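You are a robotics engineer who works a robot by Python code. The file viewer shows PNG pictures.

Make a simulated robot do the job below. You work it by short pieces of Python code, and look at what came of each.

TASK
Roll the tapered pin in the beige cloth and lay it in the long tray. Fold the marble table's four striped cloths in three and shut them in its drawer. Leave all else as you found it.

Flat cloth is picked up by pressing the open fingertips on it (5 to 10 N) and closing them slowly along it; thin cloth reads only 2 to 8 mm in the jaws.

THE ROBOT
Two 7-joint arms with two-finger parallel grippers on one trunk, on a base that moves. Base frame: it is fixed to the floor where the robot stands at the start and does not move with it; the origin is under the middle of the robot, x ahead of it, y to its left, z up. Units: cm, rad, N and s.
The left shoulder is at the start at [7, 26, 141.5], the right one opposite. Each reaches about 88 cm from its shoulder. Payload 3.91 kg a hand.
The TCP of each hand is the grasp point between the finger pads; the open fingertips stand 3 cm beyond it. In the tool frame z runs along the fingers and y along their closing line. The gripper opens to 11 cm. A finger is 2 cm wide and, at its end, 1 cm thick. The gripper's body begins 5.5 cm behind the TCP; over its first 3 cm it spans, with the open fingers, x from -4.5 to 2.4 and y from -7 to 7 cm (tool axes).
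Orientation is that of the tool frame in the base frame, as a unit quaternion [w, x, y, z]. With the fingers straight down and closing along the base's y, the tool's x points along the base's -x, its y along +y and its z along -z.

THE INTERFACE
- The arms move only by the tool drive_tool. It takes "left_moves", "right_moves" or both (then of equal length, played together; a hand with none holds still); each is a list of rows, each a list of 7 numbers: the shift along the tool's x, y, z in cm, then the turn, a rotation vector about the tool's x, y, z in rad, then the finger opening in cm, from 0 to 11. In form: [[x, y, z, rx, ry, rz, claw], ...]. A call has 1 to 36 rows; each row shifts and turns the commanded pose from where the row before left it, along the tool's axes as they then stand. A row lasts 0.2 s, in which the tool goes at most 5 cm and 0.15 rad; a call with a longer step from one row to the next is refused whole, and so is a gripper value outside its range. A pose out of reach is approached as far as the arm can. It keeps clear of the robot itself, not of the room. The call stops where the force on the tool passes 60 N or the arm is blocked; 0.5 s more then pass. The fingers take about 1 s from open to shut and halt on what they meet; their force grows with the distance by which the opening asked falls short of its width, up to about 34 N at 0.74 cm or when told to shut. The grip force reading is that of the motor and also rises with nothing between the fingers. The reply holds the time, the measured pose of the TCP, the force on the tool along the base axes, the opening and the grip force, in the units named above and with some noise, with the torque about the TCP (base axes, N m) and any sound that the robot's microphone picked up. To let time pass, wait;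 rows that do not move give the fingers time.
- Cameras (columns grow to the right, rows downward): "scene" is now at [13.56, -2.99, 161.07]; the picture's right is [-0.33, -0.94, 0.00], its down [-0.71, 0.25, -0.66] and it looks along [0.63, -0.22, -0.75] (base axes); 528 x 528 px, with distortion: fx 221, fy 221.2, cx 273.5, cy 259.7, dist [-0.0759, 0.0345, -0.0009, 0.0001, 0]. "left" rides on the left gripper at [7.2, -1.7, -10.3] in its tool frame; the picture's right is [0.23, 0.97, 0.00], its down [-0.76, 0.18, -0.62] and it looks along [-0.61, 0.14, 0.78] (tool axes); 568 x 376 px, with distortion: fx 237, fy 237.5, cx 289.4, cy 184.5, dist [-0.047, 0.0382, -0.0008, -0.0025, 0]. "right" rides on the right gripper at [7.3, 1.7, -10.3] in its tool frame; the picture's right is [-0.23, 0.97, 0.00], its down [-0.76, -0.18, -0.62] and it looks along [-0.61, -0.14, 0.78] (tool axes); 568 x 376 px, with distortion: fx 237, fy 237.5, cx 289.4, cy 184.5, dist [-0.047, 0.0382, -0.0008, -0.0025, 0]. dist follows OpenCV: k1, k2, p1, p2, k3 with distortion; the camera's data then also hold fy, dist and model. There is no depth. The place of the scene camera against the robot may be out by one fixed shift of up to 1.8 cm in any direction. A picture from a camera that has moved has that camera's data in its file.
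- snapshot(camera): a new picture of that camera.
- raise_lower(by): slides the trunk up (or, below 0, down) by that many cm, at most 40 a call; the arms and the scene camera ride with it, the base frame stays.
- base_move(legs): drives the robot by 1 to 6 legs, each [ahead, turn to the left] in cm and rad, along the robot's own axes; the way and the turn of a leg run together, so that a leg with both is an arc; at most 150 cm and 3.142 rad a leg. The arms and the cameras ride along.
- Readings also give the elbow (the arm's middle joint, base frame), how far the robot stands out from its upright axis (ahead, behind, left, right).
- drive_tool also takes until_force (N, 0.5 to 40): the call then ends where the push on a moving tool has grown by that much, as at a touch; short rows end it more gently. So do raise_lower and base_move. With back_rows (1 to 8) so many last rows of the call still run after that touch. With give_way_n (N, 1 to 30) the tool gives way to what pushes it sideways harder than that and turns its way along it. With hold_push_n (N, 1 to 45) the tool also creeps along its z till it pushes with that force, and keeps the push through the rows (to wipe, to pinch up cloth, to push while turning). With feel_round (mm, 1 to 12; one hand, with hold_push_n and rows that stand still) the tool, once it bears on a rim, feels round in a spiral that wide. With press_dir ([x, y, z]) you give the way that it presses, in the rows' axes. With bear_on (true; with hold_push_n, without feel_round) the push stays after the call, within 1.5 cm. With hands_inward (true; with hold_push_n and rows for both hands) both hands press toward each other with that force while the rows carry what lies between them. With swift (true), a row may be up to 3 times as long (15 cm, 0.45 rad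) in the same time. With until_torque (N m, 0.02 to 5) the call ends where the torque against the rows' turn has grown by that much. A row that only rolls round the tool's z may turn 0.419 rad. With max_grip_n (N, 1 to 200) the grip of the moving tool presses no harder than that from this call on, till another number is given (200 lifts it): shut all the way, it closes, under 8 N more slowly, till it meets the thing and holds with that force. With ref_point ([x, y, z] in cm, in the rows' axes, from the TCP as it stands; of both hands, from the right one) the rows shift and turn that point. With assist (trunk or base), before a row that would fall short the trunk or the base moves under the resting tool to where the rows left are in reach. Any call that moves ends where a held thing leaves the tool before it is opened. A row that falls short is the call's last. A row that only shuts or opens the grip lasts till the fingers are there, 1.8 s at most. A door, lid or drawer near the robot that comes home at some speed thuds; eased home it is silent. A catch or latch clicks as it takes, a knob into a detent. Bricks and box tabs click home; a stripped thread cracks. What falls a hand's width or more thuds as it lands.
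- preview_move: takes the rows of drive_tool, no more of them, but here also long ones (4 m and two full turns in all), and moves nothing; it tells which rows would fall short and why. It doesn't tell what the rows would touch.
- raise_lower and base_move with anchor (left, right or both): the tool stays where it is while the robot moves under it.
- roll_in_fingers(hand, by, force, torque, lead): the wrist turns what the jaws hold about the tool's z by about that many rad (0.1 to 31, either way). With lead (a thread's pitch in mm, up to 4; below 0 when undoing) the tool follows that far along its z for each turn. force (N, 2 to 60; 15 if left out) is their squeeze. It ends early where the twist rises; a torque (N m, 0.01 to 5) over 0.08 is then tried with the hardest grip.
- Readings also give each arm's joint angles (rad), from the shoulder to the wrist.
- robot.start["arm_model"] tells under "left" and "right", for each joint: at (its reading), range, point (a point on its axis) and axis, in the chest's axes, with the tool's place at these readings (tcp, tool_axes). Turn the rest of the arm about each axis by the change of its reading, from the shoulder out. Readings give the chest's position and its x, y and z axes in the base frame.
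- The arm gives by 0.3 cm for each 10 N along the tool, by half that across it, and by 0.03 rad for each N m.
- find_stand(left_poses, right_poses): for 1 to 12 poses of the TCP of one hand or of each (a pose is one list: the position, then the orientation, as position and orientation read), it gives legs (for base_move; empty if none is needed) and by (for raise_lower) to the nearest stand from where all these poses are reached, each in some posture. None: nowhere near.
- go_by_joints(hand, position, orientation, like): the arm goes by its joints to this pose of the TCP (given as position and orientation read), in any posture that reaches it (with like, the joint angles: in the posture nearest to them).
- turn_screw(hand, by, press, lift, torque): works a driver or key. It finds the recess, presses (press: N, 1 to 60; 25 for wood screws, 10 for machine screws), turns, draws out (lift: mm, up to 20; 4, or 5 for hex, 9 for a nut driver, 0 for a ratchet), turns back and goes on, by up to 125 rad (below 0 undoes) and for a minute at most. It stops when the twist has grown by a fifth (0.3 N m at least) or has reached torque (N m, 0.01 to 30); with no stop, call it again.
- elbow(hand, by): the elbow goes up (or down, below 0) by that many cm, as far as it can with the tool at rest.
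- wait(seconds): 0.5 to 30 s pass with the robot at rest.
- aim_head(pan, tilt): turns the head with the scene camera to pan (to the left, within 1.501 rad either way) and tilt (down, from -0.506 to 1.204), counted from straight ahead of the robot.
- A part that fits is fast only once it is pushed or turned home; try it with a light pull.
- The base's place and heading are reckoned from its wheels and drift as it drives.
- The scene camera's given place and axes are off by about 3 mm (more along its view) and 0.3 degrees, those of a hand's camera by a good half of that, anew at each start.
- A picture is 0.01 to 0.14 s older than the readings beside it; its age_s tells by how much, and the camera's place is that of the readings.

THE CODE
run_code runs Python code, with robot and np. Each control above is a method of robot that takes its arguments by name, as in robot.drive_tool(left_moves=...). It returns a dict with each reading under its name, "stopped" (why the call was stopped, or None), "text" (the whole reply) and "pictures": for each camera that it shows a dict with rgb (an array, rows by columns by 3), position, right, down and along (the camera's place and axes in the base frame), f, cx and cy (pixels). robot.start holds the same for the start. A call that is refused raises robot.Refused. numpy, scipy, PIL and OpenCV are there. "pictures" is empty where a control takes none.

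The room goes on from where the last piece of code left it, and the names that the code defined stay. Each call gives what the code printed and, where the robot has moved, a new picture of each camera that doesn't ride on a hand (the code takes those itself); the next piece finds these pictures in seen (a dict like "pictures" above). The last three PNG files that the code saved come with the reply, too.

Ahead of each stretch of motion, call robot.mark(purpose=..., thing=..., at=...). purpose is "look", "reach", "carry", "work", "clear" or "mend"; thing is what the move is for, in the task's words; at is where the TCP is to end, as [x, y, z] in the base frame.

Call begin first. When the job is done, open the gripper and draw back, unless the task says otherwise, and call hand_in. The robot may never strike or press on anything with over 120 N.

Request:
begin()

```text
The code runs in /workdir/runs/start0.
t: 0.0
left_position: [49.07, 9.84, 90.01]
left_orientation: [0.0, 0.0, 1.0, 0.0]
left_ft_force: [0.0, 0.0, 0.0]
left_ft_torque: [0.0, 0.0, 0.0]
left_opening: 10.99
left_grasp_force: 0.0
left_joint angles: [0.278, -0.11, -0.335, 1.461, -0.049, -1.759, 0.4]
left_elbow: [20.1, 20.9, 106.3]
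right_position: [47.37, -33.05, 88.69]
right_orientation: [-0.001, 0.001, 1.0, 0.001]
right_ft_force: [0.0, 0.0, 0.0]
right_ft_torque: [0.0, 0.0, 0.0]
right_opening: 10.99
right_grasp_force: 0.1
right_joint angles: [0.182, 0.04, 0.141, 1.574, 0.08, -1.763, -0.223]
right_elbow: [16.8, -28.0, 104.9]
trunk travel left (down, up): [-92.5, 1.5]
robot x, y, heading: [0.14, -0.19, -0.004]
stands out: [54.0, 28.0, 32.0, 40.0]
chest position: [0.02, -0.01, 141.54]
chest axes: [[1.0, 0.0, -0.0001], [0.0, 1.0, 0.0001], [0.0001, -0.0001, 1.0]]
head pan, tilt: [-0.335, 0.845]
at 0 s; pictures: scene
```

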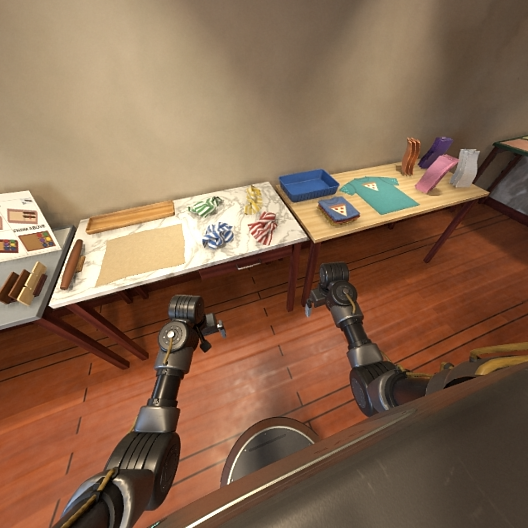

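```python
import json, cv2
from PIL import Image
print([m for m in dir(robot) if not m.startswith('_')])
print({k:(v if k not in ('pictures',) else list(v.keys())) for k,v in robot.start.items()})
r=robot.snapshot(camera='scene')
print(r.keys())
p=r['pictures']['scene']
print({k:v for k,v in p.items() if k!='rgb'})
im=Image.fromarray(p['rgb']); im.crop((0,130,330,330)).resize((1650,1000),Image.LANCZOS).save('a.png')
```

```text
['Refused', 'start']
{'stopped': None, 'text': 't: 0.0\nleft_position: [49.07, 9.84, 90.01]\nleft_orientation: [0.0, 0.0, 1.0, 0.0]\nleft_ft_force: [0.0, 0.0, 0.0]\nleft_ft_torque: [0.0, 0.0, 0.0]\nleft_opening: 10.99\nleft_grasp_force: 0.0\nleft_joint angles: [0.278, -0.11, -0.335, 1.461, -0.049, -1.759, 0.4]\nleft_elbow: [20.1, 20.9, 106.3]\nright_position: [47.37, -33.05, 88.69]\nright_orientation: [-0.001, 0.001, 1.0, 0.001]\nright_ft_force: [0.0, 0.0, 0.0]\nright_ft_torque: [0.0, 0.0, 0.0]\nright_opening: 10.99\nright_grasp_force: 0.1\nright_joint angles: [0.182, 0.04, 0.141, 1.574, 0.08, -1.763, -0.223]\nright_elbow: [16.8, -28.0, 104.9]\ntrunk travel left (down, up): [-92.5, 1.5]\nrobot x, y, heading: [0.14, -0.19, -0.004]\nstands out: [54.0, 28.0, 32.0, 40.0]\nchest position: [0.02, -0.01, 141.54]\nchest axes: [[1.0, 0.0, -0.0001], [0.0, 1.0, 0.0001], [0.0001, -0.0001, 1.0]]\nhead pan, tilt: [-0.335, 0.845]', 't': 0.0, 'left_position': [49.07, 9.84, 90.01], 'left_orientation': [0.0, 0.0, 1.0, 0.0], 'left_ft_force': [0.0, 0.0, 0.0], 'left_ft_torque': [0.0, 0.0, 0.0], 'left_opening': 10.99, 'left_grasp_force': 0.0, 'left_joint angles': [0.278, -0.11, -0.335, 1.461, -0.049, -1.759, 0.4], 'left_elbow': [20.1, 20.9, 106.3], 'right_position': [47.37, -33.05, 88.69], 'right_orientation': [-0.001, 0.001, 1.0, 0.001], 'right_ft_force': [0.0, 0.0,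 0.0], 'right_ft_torque': [0.0, 0.0, 0.0], 'right_opening': 10.99, 'right_grasp_force': 0.1, 'right_joint angles': [0.182, 0.04, 0.141, 1.574, 0.08, -1.763, -0.223], 'right_elbow': [16.8, -28.0, 104.9], 'trunk travel left (down, up)': [-92.5, 1.5], 'robot x, y, heading': [0.14, -0.19, -0.004], 'stands out': [54.0, 28.0, 32.0, 40.0], 'chest position': [0.02, -0.01, 141.54], 'chest axes': [[1.0, 0.0, -0.0001], [0.0, 1.0, 0.0001], [0.0001, -0.0001, 1.0]], 'head pan, tilt': [-0.335, 0.845], 'pictures': ['scene', 'right', 'left'], 'arm_model': {'left': {'at': [0.27786, -0.10943, -0.33563, 1.46102, -0.04887, -1.75964, 0.39968], 'range': [[-1.15192, 2.96706], [-0.40143, 2.56563], [-2.56563, 2.56563], [0.03491, 2.51327], [-1.46608, 1.46608], [-2.00713, 2.00713], [-3.00197, 3.00197]], 'point': [[6.98, 18.79, 0.01], [6.98, 26.03, 0.01], [10.08, 24.78, -10.84], [20.09, 20.87, -35.25], [42.03, 12.82, -33.96], [49.05, 9.85, -32.5], [49.04, 9.85, -38.0]], 'axis': [[0.0, -1.0, 0.0001], [0.9616, 0.0, 0.2744], [-0.2727, 0.1094, 0.9559], [-0.3451, -0.9385, 0.0089], [-0.1726, 0.0728, 0.9823], [-0.3898, -0.9209, -0.0002], [0.0002, -0.0004, 1.0]], 'slides': [False, False, False, False, False, False, False], 'tcp': [49.04, 9.86, -51.5], 'tool_axes': [[-1.0, 0.0007, 0.0002], [0.0007, 1.0, 0.0004], [-0.0002, 0.0004, -1.0]]}, 'right': {'at': [0.18151, 0.04067, 0.14085, 1.57464, 0.08029, -1.76243, -0.22288], 'range': [[-1.15192, 2.96706], [-0.40143, 2.56563], [-2.56563, 2.56563], [0.03491, 2.51327], [-1.46608, 1.46608], [-2.00713, 2.00713], [-3.00197, 3.00197]], 'point': [[6.98, -18.77, 0.01], [6.98, -26.0, 0.01], [9.03, -26.47, -11.15], [16.83, -27.98, -36.6], [39.96, -31.36, -35.28], [47.38, -33.06, -33.82], [47.37, -33.05, -39.32]], 'axis': [[0.0, -1.0, 0.0001], [-0.9836, 0.0, -0.1806], [0.1804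, -0.0407, -0.9827], [-0.1454, -0.9893, 0.0143], [0.1842, -0.0413, -0.982], [-0.2228, -0.9749, -0.0008], [-0.0015, 0.0012, -1.0]], 'slides': [False, False, False, False, False, False, False], 'tcp': [47.35, -33.03, -52.82], 'tool_axes': [[-1.0, 0.0018, 0.0015], [0.0018, 1.0, 0.0012], [-0.0015, 0.0012, -1.0]]}}}
dict_keys(['stopped', 'text', 'taken', 'pictures'])
{'position': array([ 13.56,  -2.99, 161.07]), 'right': array([-0.3283, -0.9446,  0.    ]), 'down': array([-0.706 ,  0.2454, -0.6643]), 'along': array([ 0.6275, -0.2181, -0.7474]), 'f': 221.0, 'cx': 273.5, 'cy': 259.7, 'fy': 221.2, 'dist': array([-0.0759,  0.0345, -0.0009,  0.0001,  0.    ]), 'model': 'radial', 'age_s': 0.04}
at 0 s; pictures: a.png
```

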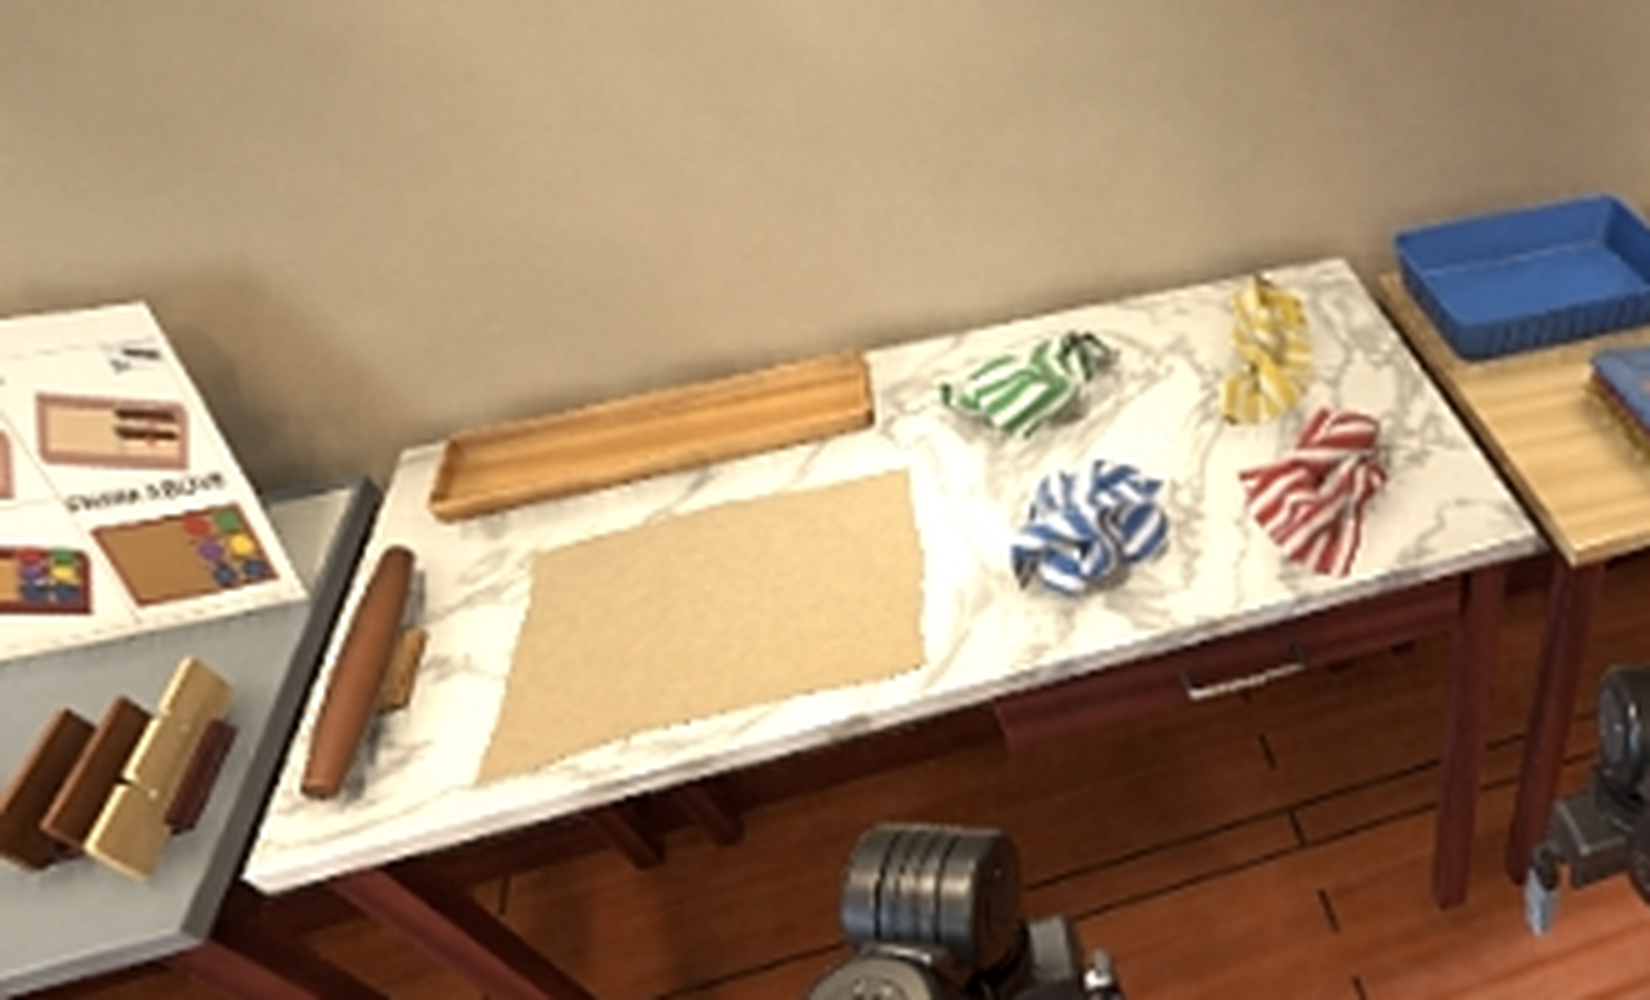

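```python
def snap(cam):
    return robot.snapshot(camera=cam)['pictures'][cam]
def save(p,name,scale=2,box=None):
    im=Image.fromarray(p['rgb'])
    if box: im=im.crop(box)
    im.resize((int(im.width*scale),int(im.height*scale)),Image.LANCZOS).save(name)
def Kd(p):
    return np.array([[p['f'],0,p['cx']],[0,p.get('fy',p['f']),p['cy']],[0,0,1.]]),np.array(p['dist'],float)
def Rc(p): return np.array([p['right'],p['down'],p['along']],float)
def rays(p,uv):
    K,d=Kd(p); uv=np.array(uv,float).reshape(-1,1,2)
    n=cv2.undistortPointsIter(uv,K,d,None,None,(3,100,1e-9)).reshape(-1,2)
    v=np.c_[n,np.ones(len(n))]@Rc(p)
    return v/np.linalg.norm(v,axis=1)[:,None]
def onz(p,uv,z):
    v=rays(p,uv); o=np.array(p['position'],float)
    return o+v*((z-o[2])/v[:,2])[:,None]
def proj(p,P):
    P=np.array(P,float).reshape(-1,3); c=(P-np.array(p['position']))@Rc(p).T
    K,d=Kd(p)
    return cv2.projectPoints(c.reshape(-1,1,3),np.zeros(3),np.zeros(3),K,d)[0].reshape(-1,2)
def tri(obs):
    A=np.zeros((3,3));b=np.zeros(3)
    for p,uv in obs:
        v=rays(p,[uv])[0];M=np.eye(3)-np.outer(v,v);A+=M;b+=M@np.array(p['position'])
    X=np.linalg.solve(A,b)
    return X,[np.round(proj(p,X)[0]-uv,1) for p,uv in obs]
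S0=snap('scene');L0=snap('left');R0=snap('right')
save(L0,'l.png');save(R0,'r.png');save(S0,'s.png',3)
for q in (L0,R0): print({k:v for k,v in q.items() if k!='rgb'})
```

```text
{'position': array([ 41.88,   8.11, 100.42]), 'right': array([-2.278e-01,  9.737e-01,  8.000e-04]), 'down': array([0.7605, 0.1773, 0.6246]), 'along': array([ 0.608 ,  0.1429, -0.7809]), 'f': 237.0, 'cx': 289.4, 'cy': 184.5, 'fy': 237.5, 'dist': array([-0.047 ,  0.0382, -0.0008, -0.0025,  0.    ]), 'model': 'radial', 'age_s': 0.033}
{'position': array([ 40.16, -31.28,  99.06]), 'right': array([0.2278, 0.9737, 0.0021]), 'down': array([ 0.7614, -0.1794,  0.6229]), 'along': array([ 0.6069, -0.1403, -0.7823]), 'f': 237.0, 'cx': 289.4, 'cy': 184.5, 'fy': 237.5, 'dist': array([-0.047 ,  0.0382, -0.0008, -0.0025,  0.    ]), 'model': 'radial', 'age_s': 0.031}
at 0 s; pictures: l.png, r.png, s.png
```

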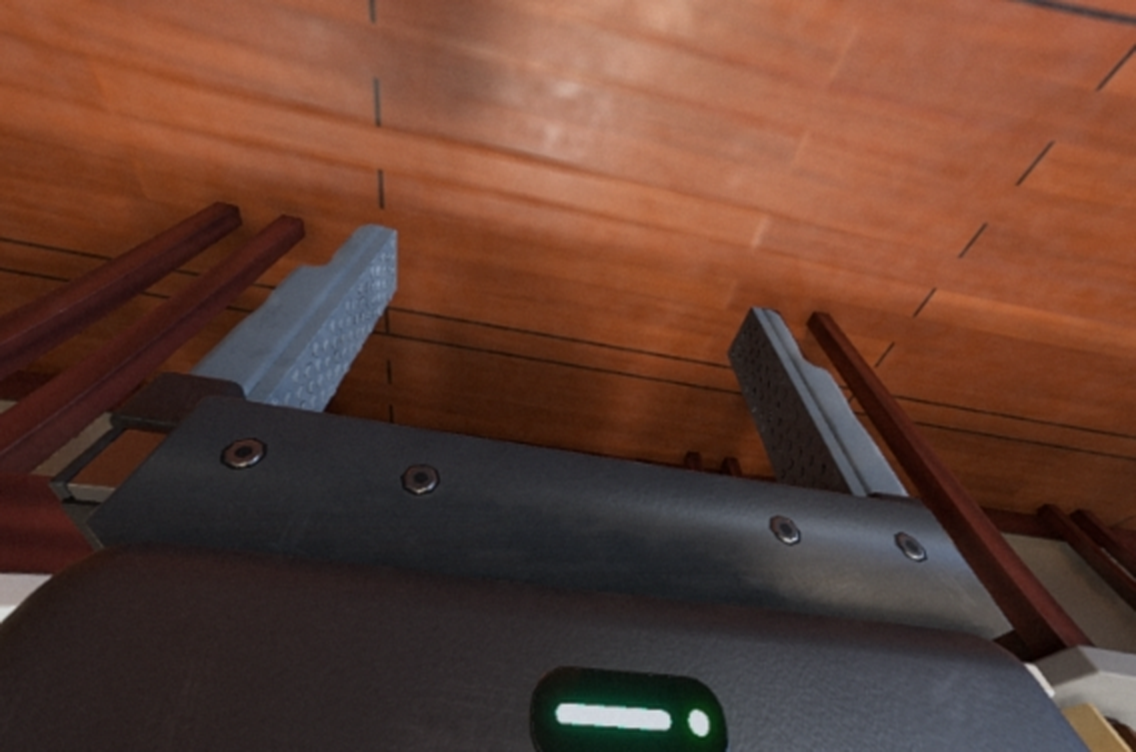

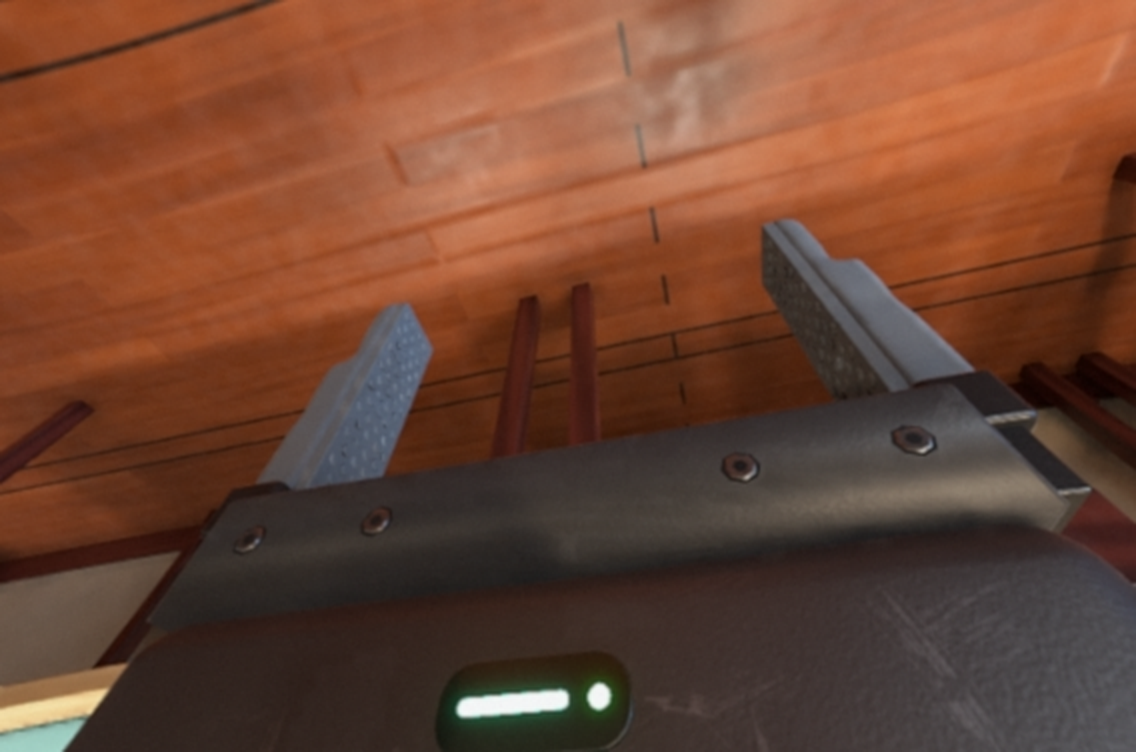

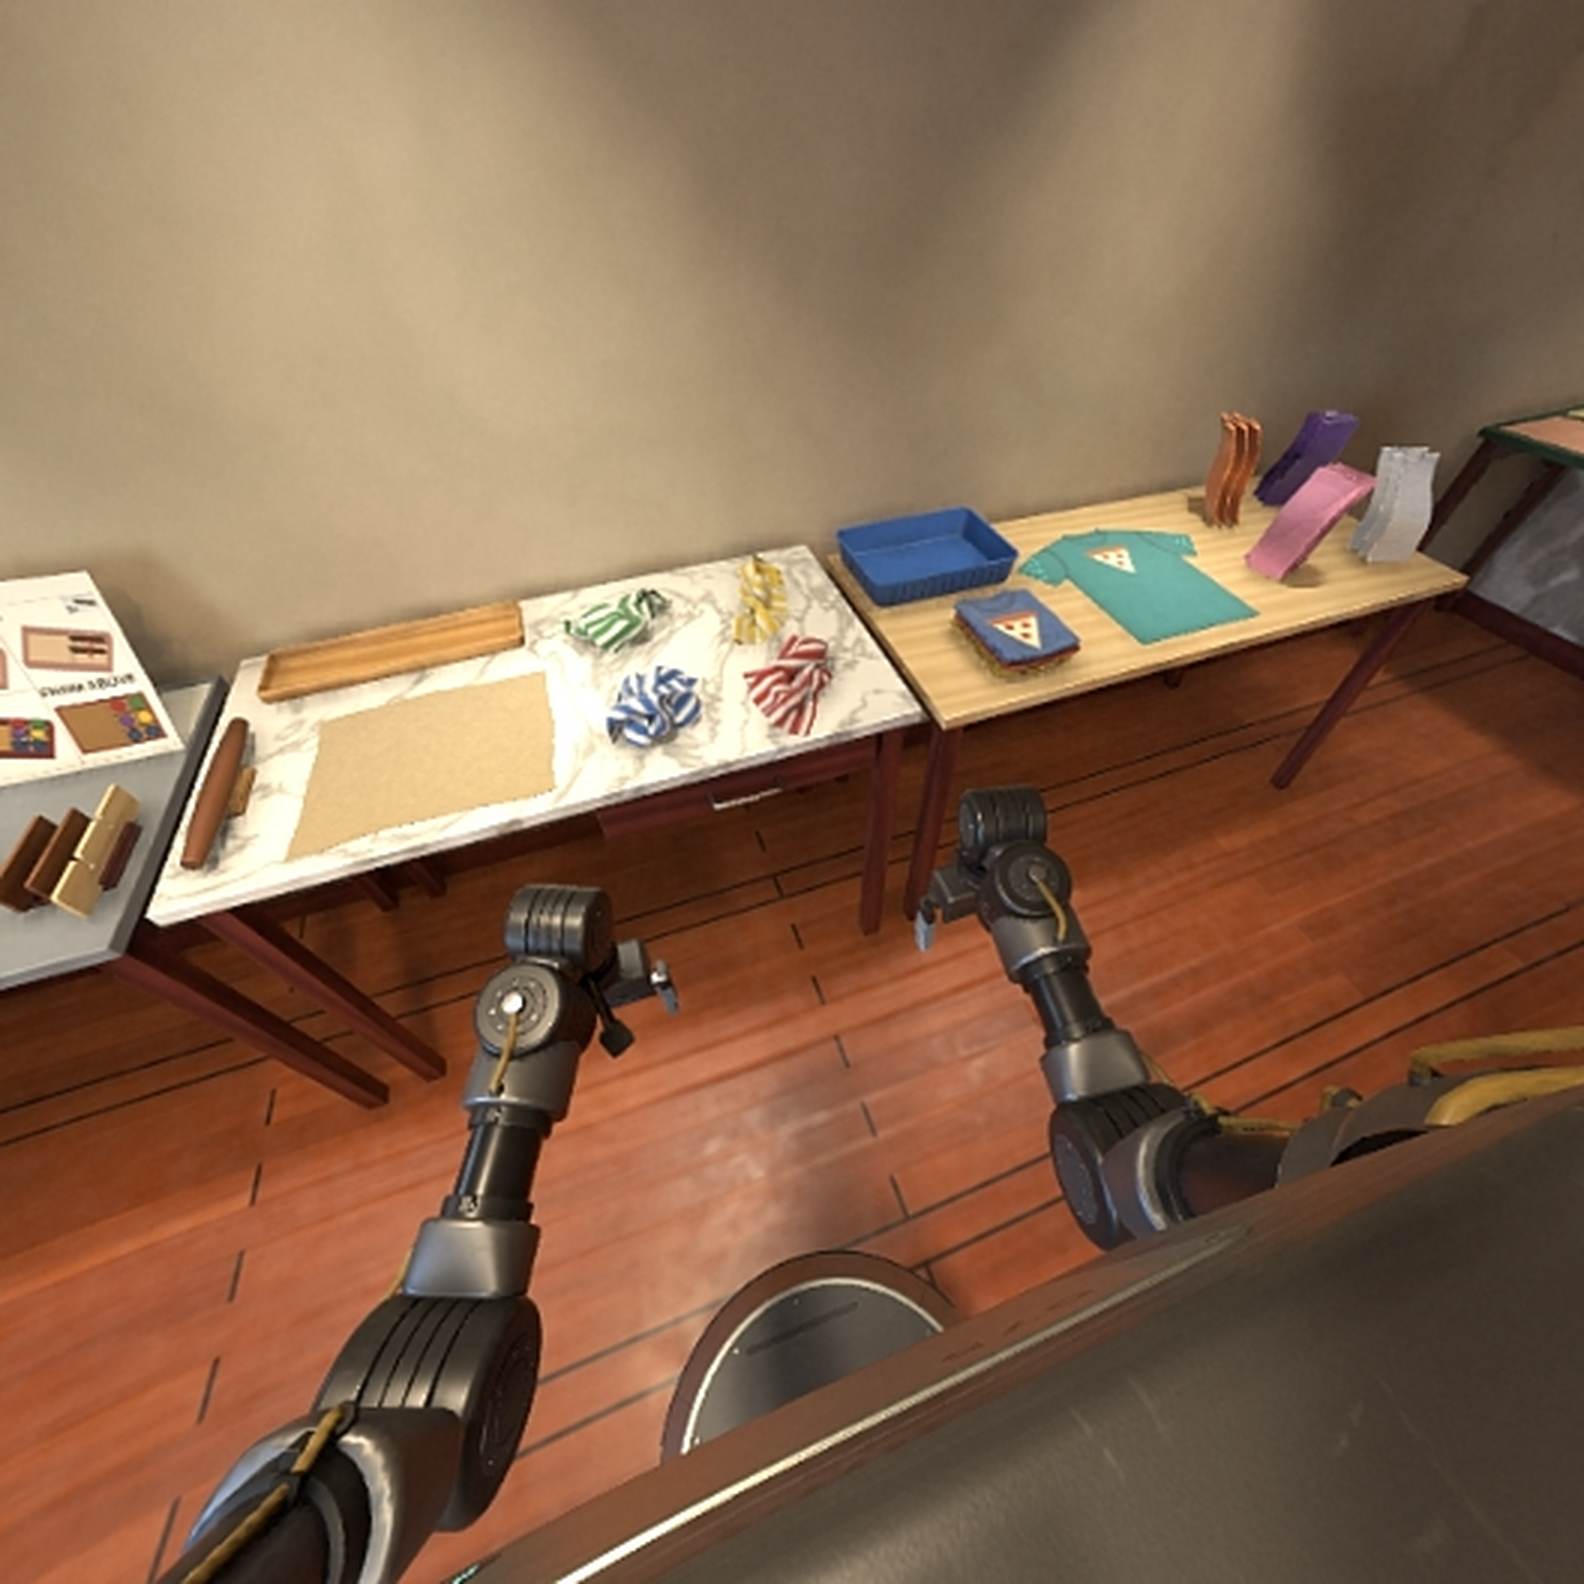

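```python
f=lambda *a:[(x/3-0.33,y/3-0.33) for x,y in a]
print(onz(S0,f((870,934),(432,1080),(375,1107),(915,920)),0))
print(onz(L0,[(820/2,314/2),(290/2,215/2),(225/2,203/2)],0))
print(onz(R0,[(80/2,402/2),(582/2,284/2),(529/2,297/2)],0))
for z in (72,75,78,81,84,87):
    print(z,np.round(onz(S0,f((148,915),(928,712),(806,546),(244,659)),z),1).tolist())
print(tri([(S0,f((148,915))[0]),(L0,(1080/2,647/2))]))
```

```text
[[ 91.89267307 -44.10983997   0.        ]
 [ 89.11795219  68.70511811   0.        ]
 [ 86.85393197  81.31694173   0.        ]
 [ 91.77171243 -57.38999893   0.        ]]
[[ 89.10733994  81.59308836   0.        ]
 [ 92.72887612 -44.1805828    0.        ]
 [ 93.14424986 -57.25294537   0.        ]]
[[  96.51480275 -188.42389613    0.        ]
 [  92.47438038  -42.52862714    0.        ]
 [  92.96411706  -55.60887207    0.        ]]
72 [[96.2, 80.8, 72.0], [98.5, -54.9, 72.0], [168.0, -52.3, 72.0], [165.3, 81.9, 72.0]]
75 [[93.4, 78.0, 75.0], [95.6, -53.1, 75.0], [162.8, -50.7, 75.0], [160.1, 79.0, 75.0]]
78 [[90.6, 75.1, 78.0], [92.7, -51.4, 78.0], [157.6, -49.0, 78.0], [155.0, 76.1, 78.0]]
81 [[87.9, 72.3, 81.0], [89.9, -49.6, 81.0], [152.4, -47.3, 81.0], [149.9, 73.3, 81.0]]
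84 [[85.1, 69.5, 84.0], [87.0, -47.9, 84.0], [147.2, -45.7, 84.0], [144.8, 70.4, 84.0]]
87 [[82.3, 66.7, 87.0], [84.2, -46.1, 87.0], [142.0, -44.0, 87.0], [139.7, 67.6, 87.0]]
(array([86.25398595, 73.66638839, 79.63312867]), [array([-2.6,  5.8]), array([-8.3,  7.7])])
at 0 s; pictures: none, as the robot has not moved
```

```python
def ortho(p,z,x0,x1,y0,y1,s=10,grid=5,name=None,marks=None):
    # top view: up = +x, left = +y
    H=int((x1-x0)*s);W=int((y1-y0)*s)
    xs=x1-(np.arange(H)+.5)/s; ys=y1-(np.arange(W)+.5)/s
    X,Y=np.meshgrid(xs,ys,indexing='ij')
    P=np.stack([X,Y,np.full_like(X,z)],-1).reshape(-1,3)
    c=(P-np.array(p['position']))@Rc(p).T
    K,d=Kd(p); zc=np.maximum(c[:,2],1e-3); a=c[:,0]/zc;b=c[:,1]/zc;r2=a*a+b*b
    rad=1+d[0]*r2+d[1]*r2*r2
    u=K[0,0]*(a*rad+2*d[2]*a*b+d[3]*(r2+2*a*a))+K[0,2]; v=K[1,1]*(b*rad+d[2]*(r2+2*b*b)+2*d[3]*a*b)+K[1,2]
    u[c[:,2]<=0.1]=-10
    u=np.clip(u,-10,2000);v=np.clip(v,-10,2000)
    img=cv2.remap(np.ascontiguousarray(p['rgb']),u.reshape(H,W).astype('f4'),v.reshape(H,W).astype('f4'),cv2.INTER_CUBIC)
    raw=img.copy()
    if grid:
        for x in np.arange(np.ceil(x0/grid)*grid,x1+.01,grid):
            r_=int((x1-x)*s)
            cv2.putText(img,'%g'%x,(2,r_+4),0,0.45,(255,0,255),1,cv2.LINE_AA)
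            for y in np.arange(np.ceil(y0/grid)*grid,y1+.01,grid):
                cv2.drawMarker(img,(int((y1-y)*s),r_),(255,0,255),cv2.MARKER_CROSS,5,1)
        for y in np.arange(np.ceil(y0/grid)*grid,y1+.01,grid):
            cv2.putText(img,'%g'%y,(int((y1-y)*s)-10,14),0,0.45,(255,0,255),1,cv2.LINE_AA)
    if marks is not None:
        for m in marks: cv2.circle(img,(int((y1-m[1])*s),int((x1-m[0])*s)),5,(0,255,255),2)
    if name: Image.fromarray(img).save(name)
    return raw
ortho(S0,82.5,75,155,-55,80,11,name='o.png');
g=lambda *a:[(x/5-0.4,y/5+130-0.4) for x,y in a]
print('cloth',onz(S0,g((478,785),(925,668),(908,470),(535,550)),82.5).round(1))
print('pin',onz(S0,g((318,790),(402,550)),86).round(1))
print('tray',onz(S0,g((432,500),(875,405),(862,352),(447,440)),85).round(1))
print('drawer',onz(S0,g((1000,707),(1455,590)),79).round(1))
```

```text
cloth [[ 90.4  54.1  82.5]
 [ 91.3  14.7  82.5]
 [122.4  14.4  82.5]
 [122.5  54.   82.5]]
pin [[ 90.8  64.6  86. ]
 [122.4  64.9  86. ]]
tray [[131.8  64.6  85. ]
 [132.7  16.9  85. ]
 [144.9  18.1  85. ]
 [143.3  65.3  85. ]]
drawer [[ 87.2   8.9  79. ]
 [ 87.5 -38.2  79. ]]
at 0 s; pictures: o.png
```

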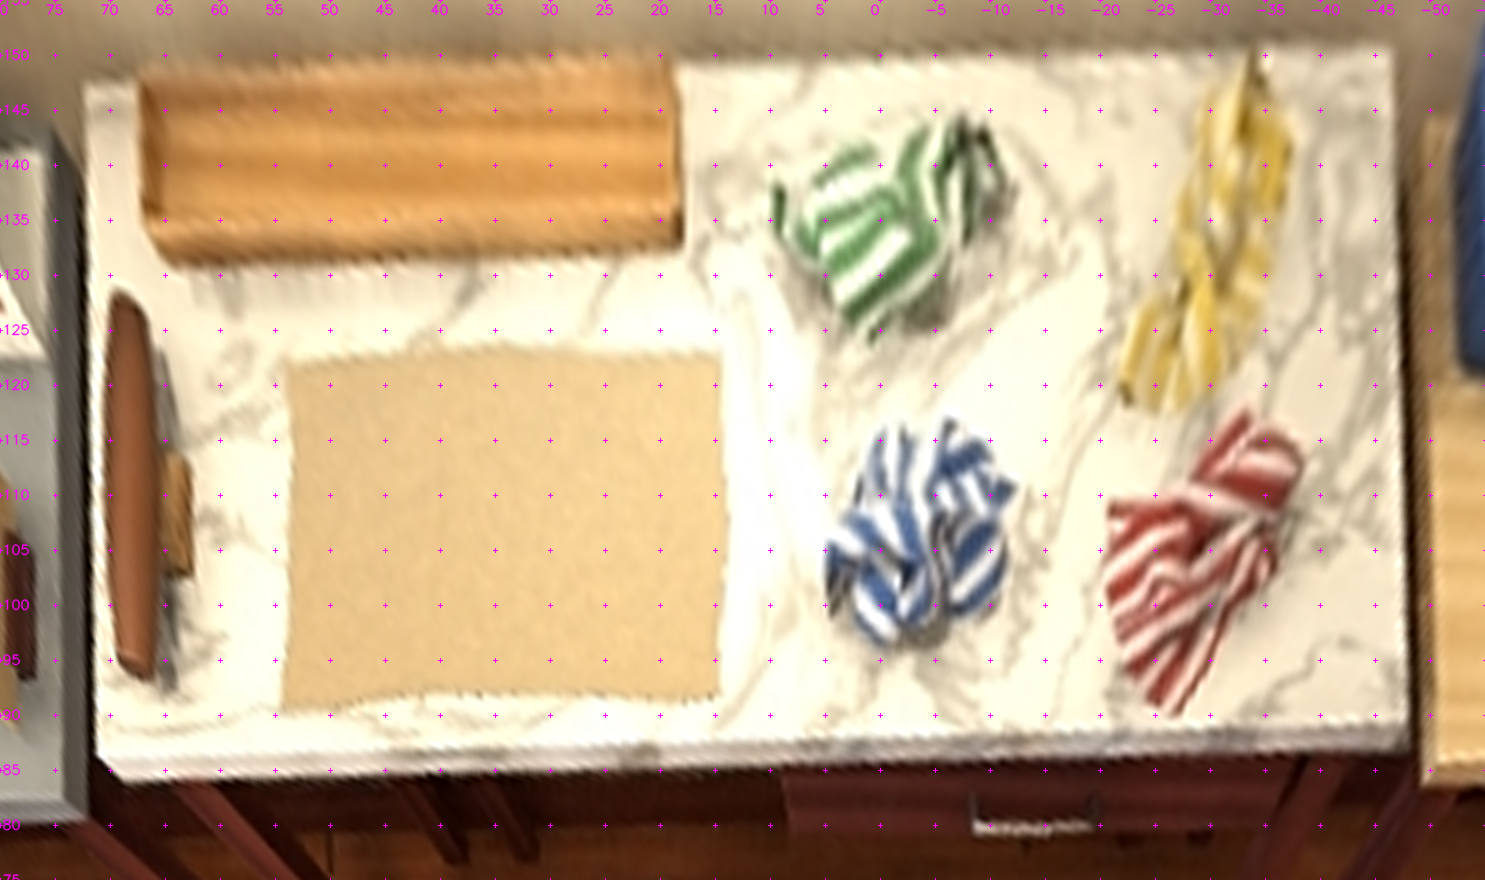

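```python
from scipy.spatial.transform import Rotation as Rot
from scipy.interpolate import PchipInterpolator
np.set_printoptions(suppress=True,precision=2,linewidth=160)
ST=dict(robot.start)
CL={'left':11.,'right':11.}
def upd(r):
    for k,v in r.items():
        if k!='pictures': ST[k]=v
    return r
def q2R(q): return Rot.from_quat([q[1],q[2],q[3],q[0]]).as_matrix()
def R2q(R):
    q=Rot.from_matrix(R).as_quat(); return [float(q[3]),float(q[0]),float(q[1]),float(q[2])]
def pos(h): return np.array(ST[h+'_position'],float)
def ori(h): return q2R(ST[h+'_orientation'])
def rv(v): return Rot.from_rotvec(v).as_matrix()
Rx=lambda a:rv([a,0,0]);Ry=lambda a:rv([0,a,0]);Rz=lambda a:rv([0,0,a])
D0=np.array([[-1,0,0],[0,1,0],[0,0,-1.]])
def DN(yaw=0,fw=0,side=0):
    # fingers down, turned by yaw about z; fw: fingertips lean to +x; side: fingertips lean to +y (base axes)
    return Ry(-fw)@Rx(side)@Rz(yaw)@D0
def plan(L=None,R=None,v=3.6,w=0.12,ease=True,start=None):
    W={'left':L,'right':R}; W={h:x for h,x in W.items() if x is not None}
    n=len(next(iter(W.values())))
    P={};O={};C={}
    for h,x in W.items():
        assert len(x)==n
        if start and h in start: P[h]=[np.array(start[h][0],float)];O[h]=[start[h][1]];C[h]=[start[h][2]]
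        else: P[h]=[pos(h)];O[h]=[ori(h)];C[h]=[CL[h]]
        for (p,o,c) in x:
            P[h].append(P[h][-1] if p is None else np.array(p,float));O[h].append(O[h][-1] if o is None else o);C[h].append(C[h][-1] if c is None else c)
    vs=v if hasattr(v,'__len__') else [v]*n
    T=[0]
    for i in range(n):
        d=0.3
        for h in W:
            d=max(d,np.linalg.norm(P[h][i+1]-P[h][i])/vs[i],Rot.from_matrix(O[h][i].T@O[h][i+1]).magnitude()/w,abs(C[h][i+1]-C[h][i])/3.)
        T.append(T[-1]+d)
    T=np.array(T); N=int(np.ceil(T[-1]+(1.5 if ease else 0)-1e-6))
    while True:
        if ease and N>=3:
            sp=np.minimum(1,np.minimum(np.arange(N)+.9,N-np.arange(N)-.1)/2.); s=np.r_[0,np.cumsum(sp)];s=s/s[-1]*T[-1]
        else: s=np.linspace(0,T[-1],N+1)
        out={};ok=True;path={}
        for h in W:
            pp=PchipInterpolator(T,np.array(P[h]),axis=0)(s); cc=np.interp(s,T,C[h])
            oo=[]
            for t in s:
                i=min(np.searchsorted(T,t,'right')-1,n-1);u=(t-T[i])/(T[i+1]-T[i])
                oo.append(O[h][i]@rv(u*Rot.from_matrix(O[h][i].T@O[h][i+1]).as_rotvec()))
            rows=[]
            for k in range(N):
                d=oo[k].T@(pp[k+1]-pp[k]);r=Rot.from_matrix(oo[k].T@oo[k+1]).as_rotvec()
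                if np.linalg.norm(d)>4.9 or np.linalg.norm(r)>0.147: ok=False
                rows.append([float(a) for a in (*d,*r,min(11,max(0,cc[k+1])))])
            out[h+'_moves']=rows
        if ok: return out
        N+=1
def brief(r,hs=('left','right')):
    s='t %.1f stopped=%s'%(r.get('t',-1),r['stopped'])
    for h in hs:
        if h+'_position' in r:
            s+='\n %s p=%s F=%s open=%.2f g=%.1f elb=%s j=%s'%(h[0],r[h+'_position'],r[h+'_ft_force'],r[h+'_opening'],r[h+'_grasp_force'],r.get(h+'_elbow'),r.get(h+'_joint angles'))
    known=('t:','left_','right_','trunk travel','robot x','stands out','chest ','head pan')
    ex=[l for l in r['text'].split('\n') if l.strip() and not l.startswith(known)]
    if ex: s+='\n  >> '+' | '.join(ex)
    print(s)
def run(m,quiet=False,**kw):
    N=len(next(iter(m.values()))); k=int(np.ceil(N/36)); sz=int(np.ceil(N/k))
    for i in range(0,N,sz):
        mm={a:b[i:i+sz] for a,b in m.items()}
        r=upd(robot.drive_tool(**mm,**kw))
        for a,b in mm.items(): CL[a[:-6]]=b[-1][6]
        if r['stopped']: break
    if not quiet or r['stopped']: brief(r,[a[:-6] for a in m])
    return r
def go(L=None,R=None,v=3.6,w=0.12,ease=True,quiet=False,**kw):
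    return run(plan(L,R,v,w,ease),quiet=quiet,**kw)
def prev(L=None,R=None,v=3.6,w=0.12):
    m=plan(L,R,v,w); N=len(next(iter(m.values())))
    if N>36:
        # merge rows
        k=int(np.ceil(N/36)); mm={}
        for a,rows in m.items():
            o=[]
            for i in range(0,N,k):
                p=np.zeros(3);Rr=np.eye(3)
                for x in rows[i:i+k]: p=p+Rr@np.array(x[:3]);Rr=Rr@rv(x[3:6])
                o.append([float(z) for z in (*p,*Rot.from_matrix(Rr).as_rotvec(),x[6])])
            mm[a]=o
        m=mm
    r=robot.preview_move(**m); print('preview',N,r['text']); return r
def mark(purpose,thing,at): robot.mark(purpose=purpose,thing=thing,at=[float(a) for a in at])
prev(L=[([43,27,108],DN(),None)],R=[([41,-30,108],DN(),None)])
mark('reach','tapered pin',[43,27,108])
r=go(L=[([43,27,108],DN(),None)],R=[([41,-30,108],DN(),None)])
print(r['text']); print(r['pictures'].keys())
```

```text
preview 9 left hand would fall short: row 3, 4, 5, 6, 7, 8, 9 (row 3: the arm would meet the robot's body; short by 1.9 cm and 0.0 rad; another posture of the arm reaches the last pose; with assist the robot looks for a place from which the rows are in reach)
right hand would fall short: row 1, 2, 3, 4, 5, 6, 7, 8, 9 (row 1: the arm would meet the robot's body; short by 1.0 cm and 0.0 rad; another posture of the arm reaches the last pose; with assist the robot looks for a place from which the rows are in reach)
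t 0.8 stopped=None
 l p=[48.67, 10.86, 91.06] F=[0.0, -0.1, -0.1] open=10.99 g=0.1 elb=[19.6, 21.2, 106.1] j=[0.264, -0.101, -0.316, 1.518, -0.054, -1.799, 0.382]
 r p=[47.27, -33.01, 88.85] F=[0.1, -0.1, -0.1] open=10.99 g=0.0 elb=[16.8, -28.0, 104.9] j=[0.18, 0.04, 0.141, 1.581, 0.08, -1.768, -0.222]
  >> right hand out of reach, approached as far as the arm can: row 1 (row 1: the arm would meet the robot's body; short by 1.0 cm and 0.0 rad) | left joints allow a turn about the tool's z of: [0.175, -3.491] | right joints allow a turn about the tool's z of: [4.014, 0.0]
t: 0.8
left_position: [48.67, 10.86, 91.06]
left_orientation: [0.0, 0.0, 1.0, 0.0]
left_ft_force: [0.0, -0.1, -0.1]
left_ft_torque: [0.01, 0.0, 0.0]
left_opening: 10.99
left_grasp_force: 0.1
left_joint angles: [0.264, -0.101, -0.316, 1.518, -0.054, -1.799, 0.382]
left_elbow: [19.6, 21.2, 106.1]
right_position: [47.27, -33.01, 88.85]
right_orientation: [-0.001, 0.001, 1.0, 0.001]
right_ft_force: [0.1, -0.1, -0.1]
right_ft_torque: [0.02, 0.02, 0.01]
right_opening: 10.99
right_grasp_force: 0.0
right_joint angles: [0.18, 0.04, 0.141, 1.581, 0.08, -1.768, -0.222]
right_elbow: [16.8, -28.0, 104.9]
right hand out of reach, approached as far as the arm can: row 1 (row 1: the arm would meet the robot's body; short by 1.0 cm and 0.0 rad)
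left joints allow a turn about the tool's z of: [0.175, -3.491]
right joints allow a turn about the tool's z of: [4.014, 0.0]
trunk travel left (down, up): [-92.5, 1.5]
robot x, y, heading: [0.14, -0.19, -0.004]
stands out: [54.0, 28.0, 32.0, 40.0]
chest position: [-0.01, 0.02, 141.54]
chest axes: [[1.0, 0.0, 0.0001], [0.0, 1.0, -0.0001], [-0.0001, 0.0001, 1.0]]
head pan, tilt: [-0.335, 0.845]
dict_keys([])
at 1 s; pictures: scene
```

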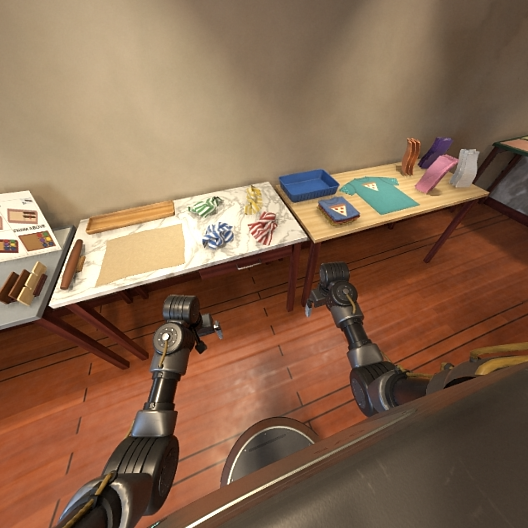

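```python
from scipy.optimize import least_squares
AM=robot.start['arm_model']
def chest():
    return np.array(ST['chest position'],float),np.array(ST['chest axes'],float).T
def fk(h,q,ch=None):
    m=AM[h];R=np.eye(3);t=np.zeros(3);pts=[]
    for i in range(7):
        a=np.array(m['axis'][i]);a=a/np.linalg.norm(a);p=np.array(m['point'][i])
        pts.append(R@p+t)
        Ri=rv(a*(q[i]-m['at'][i])); t=t+R@(p-Ri@p);R=R@Ri
    c,A=ch or chest()
    return c+A@(R@np.array(m['tcp'])+t),A@R@np.array(m['tool_axes']).T,[c+A@x for x in pts]
def ik(h,p,R,q0=None,ez=None,ch=None,wq=0.02):
    m=AM[h];q0=np.array(ST[h+'_joint angles'] if q0 is None else q0,float);rg=np.array(m['range'])
    def f(q):
        P,O,pts=fk(h,q,ch)
        e=[*(P-p),*(30*Rot.from_matrix(O@R.T).as_rotvec()),*(wq*(q-q0))]
        if ez is not None: e.append(0.03*(pts[3][2]-ez))
        return e
    s=least_squares(f,np.clip(q0,rg[:,0]+.02,rg[:,1]-.02),bounds=(rg[:,0]+.01,rg[:,1]-.01))
    return s.x,np.linalg.norm(s.fun[:6]),fk(h,s.x,ch)[2][3]
for h in CL: print(fk(h,ST[h+'_joint angles'])[0],pos(h))
for h,sg in (('left',1),('right',-1)):
  for ez in (106,112,118,124):
    for yaw in (0,-sg*np.pi/2):
        q,e,el=ik(h,np.array([43,27*sg,104]),DN(yaw),ez=ez); print(h,ez,round(yaw,2),q,round(e,2),el)
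for fw in (0.3,0.5,0.7):
    prev(L=[([50,12,92],DN(0,fw/2),None),([52,27,104],DN(0,fw),None)],R=[([49,-33,91],DN(0,fw/2),None),([52,-30,104],DN(0,fw),None)])
```

```text
[48.7  10.89 91.09] [48.67 10.86 91.06]
[ 47.26 -32.97  88.86] [ 47.27 -33.01  88.85]
left 106 0 [ 0.09  0.    0.03  2.06 -0.   -2.   -0.03] 6.34 [ 13.29  26.21 104.11]
left 106 -1.57 [ 0.09  0.    0.03  2.06 -0.   -2.   -1.6 ] 6.35 [ 13.29  26.21 104.11]
left 112 0 [ 0.09  0.    0.03  2.06 -0.   -2.   -0.03] 6.34 [ 13.3   26.21 104.11]
left 112 -1.57 [ 0.09  0.    0.03  2.06 -0.   -2.   -1.6 ] 6.35 [ 13.29  26.21 104.11]
left 118 0 [ 0.09  0.    0.03  2.06 -0.   -2.   -0.03] 6.34 [ 13.3   26.21 104.11]
left 118 -1.57 [ 0.09  0.    0.03  2.06 -0.   -2.   -1.6 ] 6.35 [ 13.29  26.21 104.11]
left 124 0 [ 0.09  0.    0.03  2.06 -0.   -2.   -0.03] 6.34 [ 13.3   26.21 104.11]
left 124 -1.57 [ 0.09  0.    0.03  2.06 -0.   -2.   -1.6 ] 6.35 [ 13.3   26.21 104.11]
right 106 0 [ 0.09  0.    0.03  2.06  0.   -2.   -0.03] 6.34 [ 13.29 -26.17 104.12]
right 106 1.57 [ 0.09  0.    0.03  2.06  0.   -2.   -1.6 ] 6.34 [ 13.3  -26.17 104.12]
right 112 0 [ 0.09  0.    0.03  2.06  0.   -2.   -0.03] 6.34 [ 13.29 -26.17 104.12]
right 112 1.57 [ 0.09  0.    0.03  2.06  0.   -2.   -1.6 ] 6.34 [ 13.3  -26.17 104.12]
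right 118 0 [ 0.09  0.    0.03  2.06  0.   -2.   -0.03] 6.34 [ 13.29 -26.17 104.12]
right 118 1.57 [ 0.09  0.    0.03  2.06  0.   -2.   -1.6 ] 6.34 [ 13.3  -26.17 104.12]
right 124 0 [ 0.09  0.    0.03  2.06  0.   -2.   -0.03] 6.34 [ 13.3  -26.17 104.12]
right 124 1.57 [ 0.09  0.    0.03  2.06  0.   -2.   -1.6 ] 6.34 [ 13.3  -26.17 104.12]
preview 9 left hand would fall short: row 7, 8, 9 (row 7: the arm would meet the robot's body; short by 1.2 cm and 0.0 rad; another posture of the arm reaches the last pose; with assist the robot looks for a place from which the rows are in reach)
right hand would fall short: row 6, 7, 8, 9 (row 6: the arm would meet the robot's body; short by 2.2 cm and 0.017 rad; another posture of the arm reaches the last pose; with assist the robot looks for a place from which the rows are in reach)
preview 9 every row is in reach
preview 10 right hand would fall short: row 9, 10 (row 9: the arm would meet the robot's body; short by 1.0 cm and 0.017 rad; another posture of the arm reaches the last pose; with assist the robot looks for a place from which the rows are in reach)
at 1 s; pictures: scene
```

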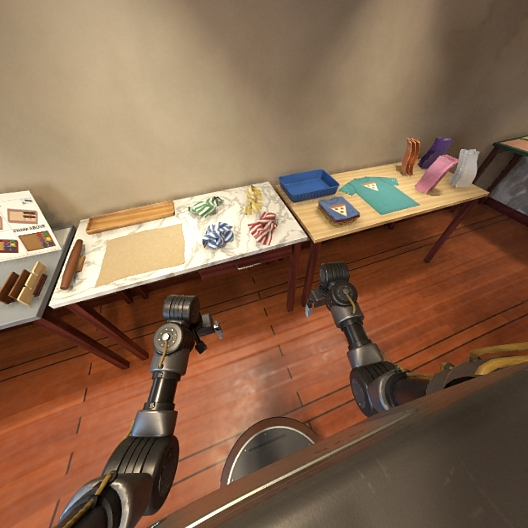

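```python
def ik_el(h,p,R,ez,ch=None,out=True):
    best=None
    for q0 in ([0.5,0.8,-0.8,1.6,0.8,-1.3,0],[0.5,0.8,0.8,1.6,-0.8,-1.3,0],[0.5,0.8,-0.8,1.6,-0.8,-1.3,0],[0.5,0.8,0.8,1.6,0.8,-1.3,0],[0.5,0.8,-0.8,1.6,0.8,-1.3,1.5],[0.5,0.8,-0.8,1.6,0.8,-1.3,-1.5]):
        m=AM[h];rg=np.array(m['range'])
        def f(q):
            P,O,pts=fk(h,q,ch)
            return [*(P-p),*(30*Rot.from_matrix(O@R.T).as_rotvec()),0.1*(pts[3][2]-ez)]
        s=least_squares(f,q0,bounds=(rg[:,0]+.01,rg[:,1]-.01))
        if best is None or s.cost<best.cost-1e-6: best=s
    return best.x,np.linalg.norm(best.fun[:6]),fk(h,best.x,ch)[2][3]
for h,sg in (('left',1),('right',-1)):
  for z in (104,86):
   for ez in (112,118,124,130):
    for yaw in (0,):
        q,e,el=ik_el(h,np.array([43,27*sg,z]),DN(yaw),ez); print(h,z,ez,round(yaw,2),q,round(e,2),el)
```

```text
left 104 112 0 [ 0.09  0.    0.03  2.06 -0.   -2.   -0.03] 6.34 [ 13.31  26.21 104.11]
left 104 118 0 [ 0.09  0.    0.03  2.06 -0.   -2.   -0.03] 6.35 [ 13.32  26.21 104.11]
left 104 124 0 [ 0.09  0.    0.03  2.06 -0.   -2.   -0.03] 6.35 [ 13.33  26.21 104.12]
left 104 130 0 [ 0.09  0.    0.03  2.06 -0.   -2.   -0.03] 6.35 [ 13.35  26.21 104.12]
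left 86 112 0 [ 0.23 -0.15  0.56  1.48 -1.46 -1.82  0.93] 0.03 [ 18.07  21.91 105.47]
left 86 118 0 [ 0.23 -0.15  0.56  1.48 -1.46 -1.82  0.93] 0.06 [ 18.1   21.86 105.49]
left 86 124 0 [ 0.23 -0.16  0.56  1.48 -1.46 -1.82  0.93] 0.09 [ 18.13  21.82 105.5 ]
left 86 130 0 [ 1.29  0.51 -2.28  1.62 -0.72 -0.28  2.65] 0.0 [ 39.22  42.43 130.  ]
right 104 112 0 [ 0.09  0.    0.03  2.06  0.   -2.   -0.03] 6.34 [ 13.31 -26.17 104.12]
right 104 118 0 [ 0.09  0.    0.03  2.06  0.   -2.   -0.03] 6.34 [ 13.32 -26.17 104.12]
right 104 124 0 [ 0.09  0.    0.03  2.06  0.   -2.   -0.03] 6.34 [ 13.33 -26.17 104.13]
right 104 130 0 [ 0.09  0.    0.03  2.06  0.   -2.   -0.03] 6.34 [ 13.34 -26.17 104.13]
right 86 112 0 [ 0.22  0.16 -0.5   1.48  1.46 -1.82 -0.98] 0.03 [ 17.82 -30.72 105.48]
right 86 118 0 [ 0.22  0.17 -0.5   1.48  1.46 -1.82 -0.98] 0.06 [ 17.85 -30.76 105.5 ]
right 86 124 0 [ 0.22  0.17 -0.51  1.48  1.46 -1.82 -0.98] 0.09 [ 17.87 -30.81 105.51]
right 86 130 0 [ 1.29  0.51 -2.28  1.62 -0.72 -0.28  2.64] 0.0 [ 39.17 -42.43 130.  ]
at 1 s; pictures: none, as the robot has not moved
```

```python
def squash(m):
    N=len(next(iter(m.values())))
    if N<=36: return m
    k=int(np.ceil(N/36)); mm={}
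    for a,rows in m.items():
        o=[]
        for i in range(0,N,k):
            p=np.zeros(3);Rr=np.eye(3)
            for x in rows[i:i+k]: p=p+Rr@np.array(x[:3]);Rr=Rr@rv(x[3:6])
            o.append([float(z) for z in (*p,*Rot.from_matrix(Rr).as_rotvec(),x[6])])
        mm[a]=o
    return mm
class Short(Exception): pass
def okm(m,show=True):
    t=robot.preview_move(**squash(m))['text']
    ok='every row is in reach' in t and 'short' not in t
    if show and not ok: print('PREVIEW',len(next(iter(m.values()))),t)
    return ok
def prev(L=None,R=None,v=3.6,w=0.12,show=True): return okm(plan(L,R,v,w),show)
def go(L=None,R=None,v=3.6,w=0.12,ease=True,quiet=False,check=True,**kw):
    m=plan(L,R,v,w,ease)
    if check and not okm(m): raise Short()
    return run(m,quiet=quiet,**kw)
for fw in (0.4,0.5,0.6):
    LL=[([50,13,92.5],DN(0,fw*.55),None),([49,28,99],DN(0,fw),None)];RR=[([49.5,-33,91],DN(0,fw*.55),None),([49,-35,99],DN(0,fw),None)]
    if prev(L=LL,R=RR): break
print(fw)
mark('reach','tapered pin',[49,28,99])
go(L=LL,R=RR)
```

```text
0.4
t 2.8 stopped=None
 l p=[49.11, 28.03, 99.06] F=[-0.4, 0.0, -0.1] open=10.99 g=0.1 elb=[13.4, 24.1, 104.2] j=[0.089, -0.061, 0.138, 2.0, -0.089, -1.682, -0.063]
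 r p=[49.03, -34.99, 99.04] F=[0.3, -0.3, -0.4] open=10.99 g=0.0 elb=[15.1, -23.8, 104.5] j=[0.14, -0.086, 0.34, 1.969, 0.056, -1.693, -0.407]
  >> left joints allow a turn about the tool's z of: [1.571, -3.665] | right joints allow a turn about the tool's z of: [4.014, -1.396]
at 3 s; pictures: scene
```

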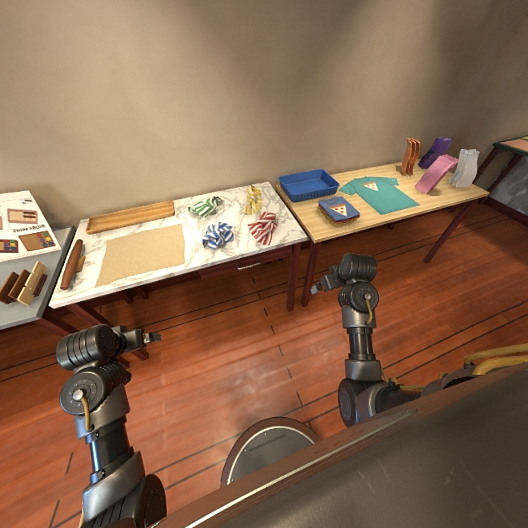

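```python
def sim_legs(p,legs):
    x,y,t=p
    for d,a in legs:
        c=d*(np.sinc(a/2/np.pi)); x+=c*np.cos(t+a/2);y+=c*np.sin(t+a/2);t+=a
    return np.array([x,y,t])
p0=ST['robot x, y, heading'];goal=np.array([62,33,0.02])
s=least_squares(lambda v:(sim_legs(p0,[[v[0],v[1]],[v[0],v[2]]])-goal)*[1,1,50],[36,1,-1]).x
legs=[[float(s[0]),float(s[1])],[float(s[0]),float(s[2])]];print(legs)
mark('reach','tapered pin',[110,62,99])
r=upd(robot.base_move(legs=legs));brief(r);print(r['robot x, y, heading'])
mark('look','beige cloth and pin',pos('left'))
r=upd(robot.aim_head(pan=0.0,tilt=1.0));print(r['head pan, tilt'])
S1=snap('scene');save(S1,'s.png',3)
```

```text
[[36.51302720113979, 0.9808801215880856], [36.51302720113979, -0.9568801215880856]]
t 8.8 stopped=None
 l p=[108.52, 63.41, 98.97] F=[-0.1, 0.1, 0.0] open=10.99 g=0.1 elb=[73.0, 58.6, 104.2] j=[0.087, -0.054, 0.129, 1.997, -0.089, -1.682, -0.051]
 r p=[110.48, 0.39, 99.02] F=[-0.1, -0.1, -0.5] open=10.99 g=0.0 elb=[76.3, 10.5, 104.5] j=[0.14, -0.084, 0.342, 1.967, 0.056, -1.693, -0.408]
[60.46, 33.99, 0.036]
[0.0, 1.0]
at 10 s; pictures: scene, s.png
```

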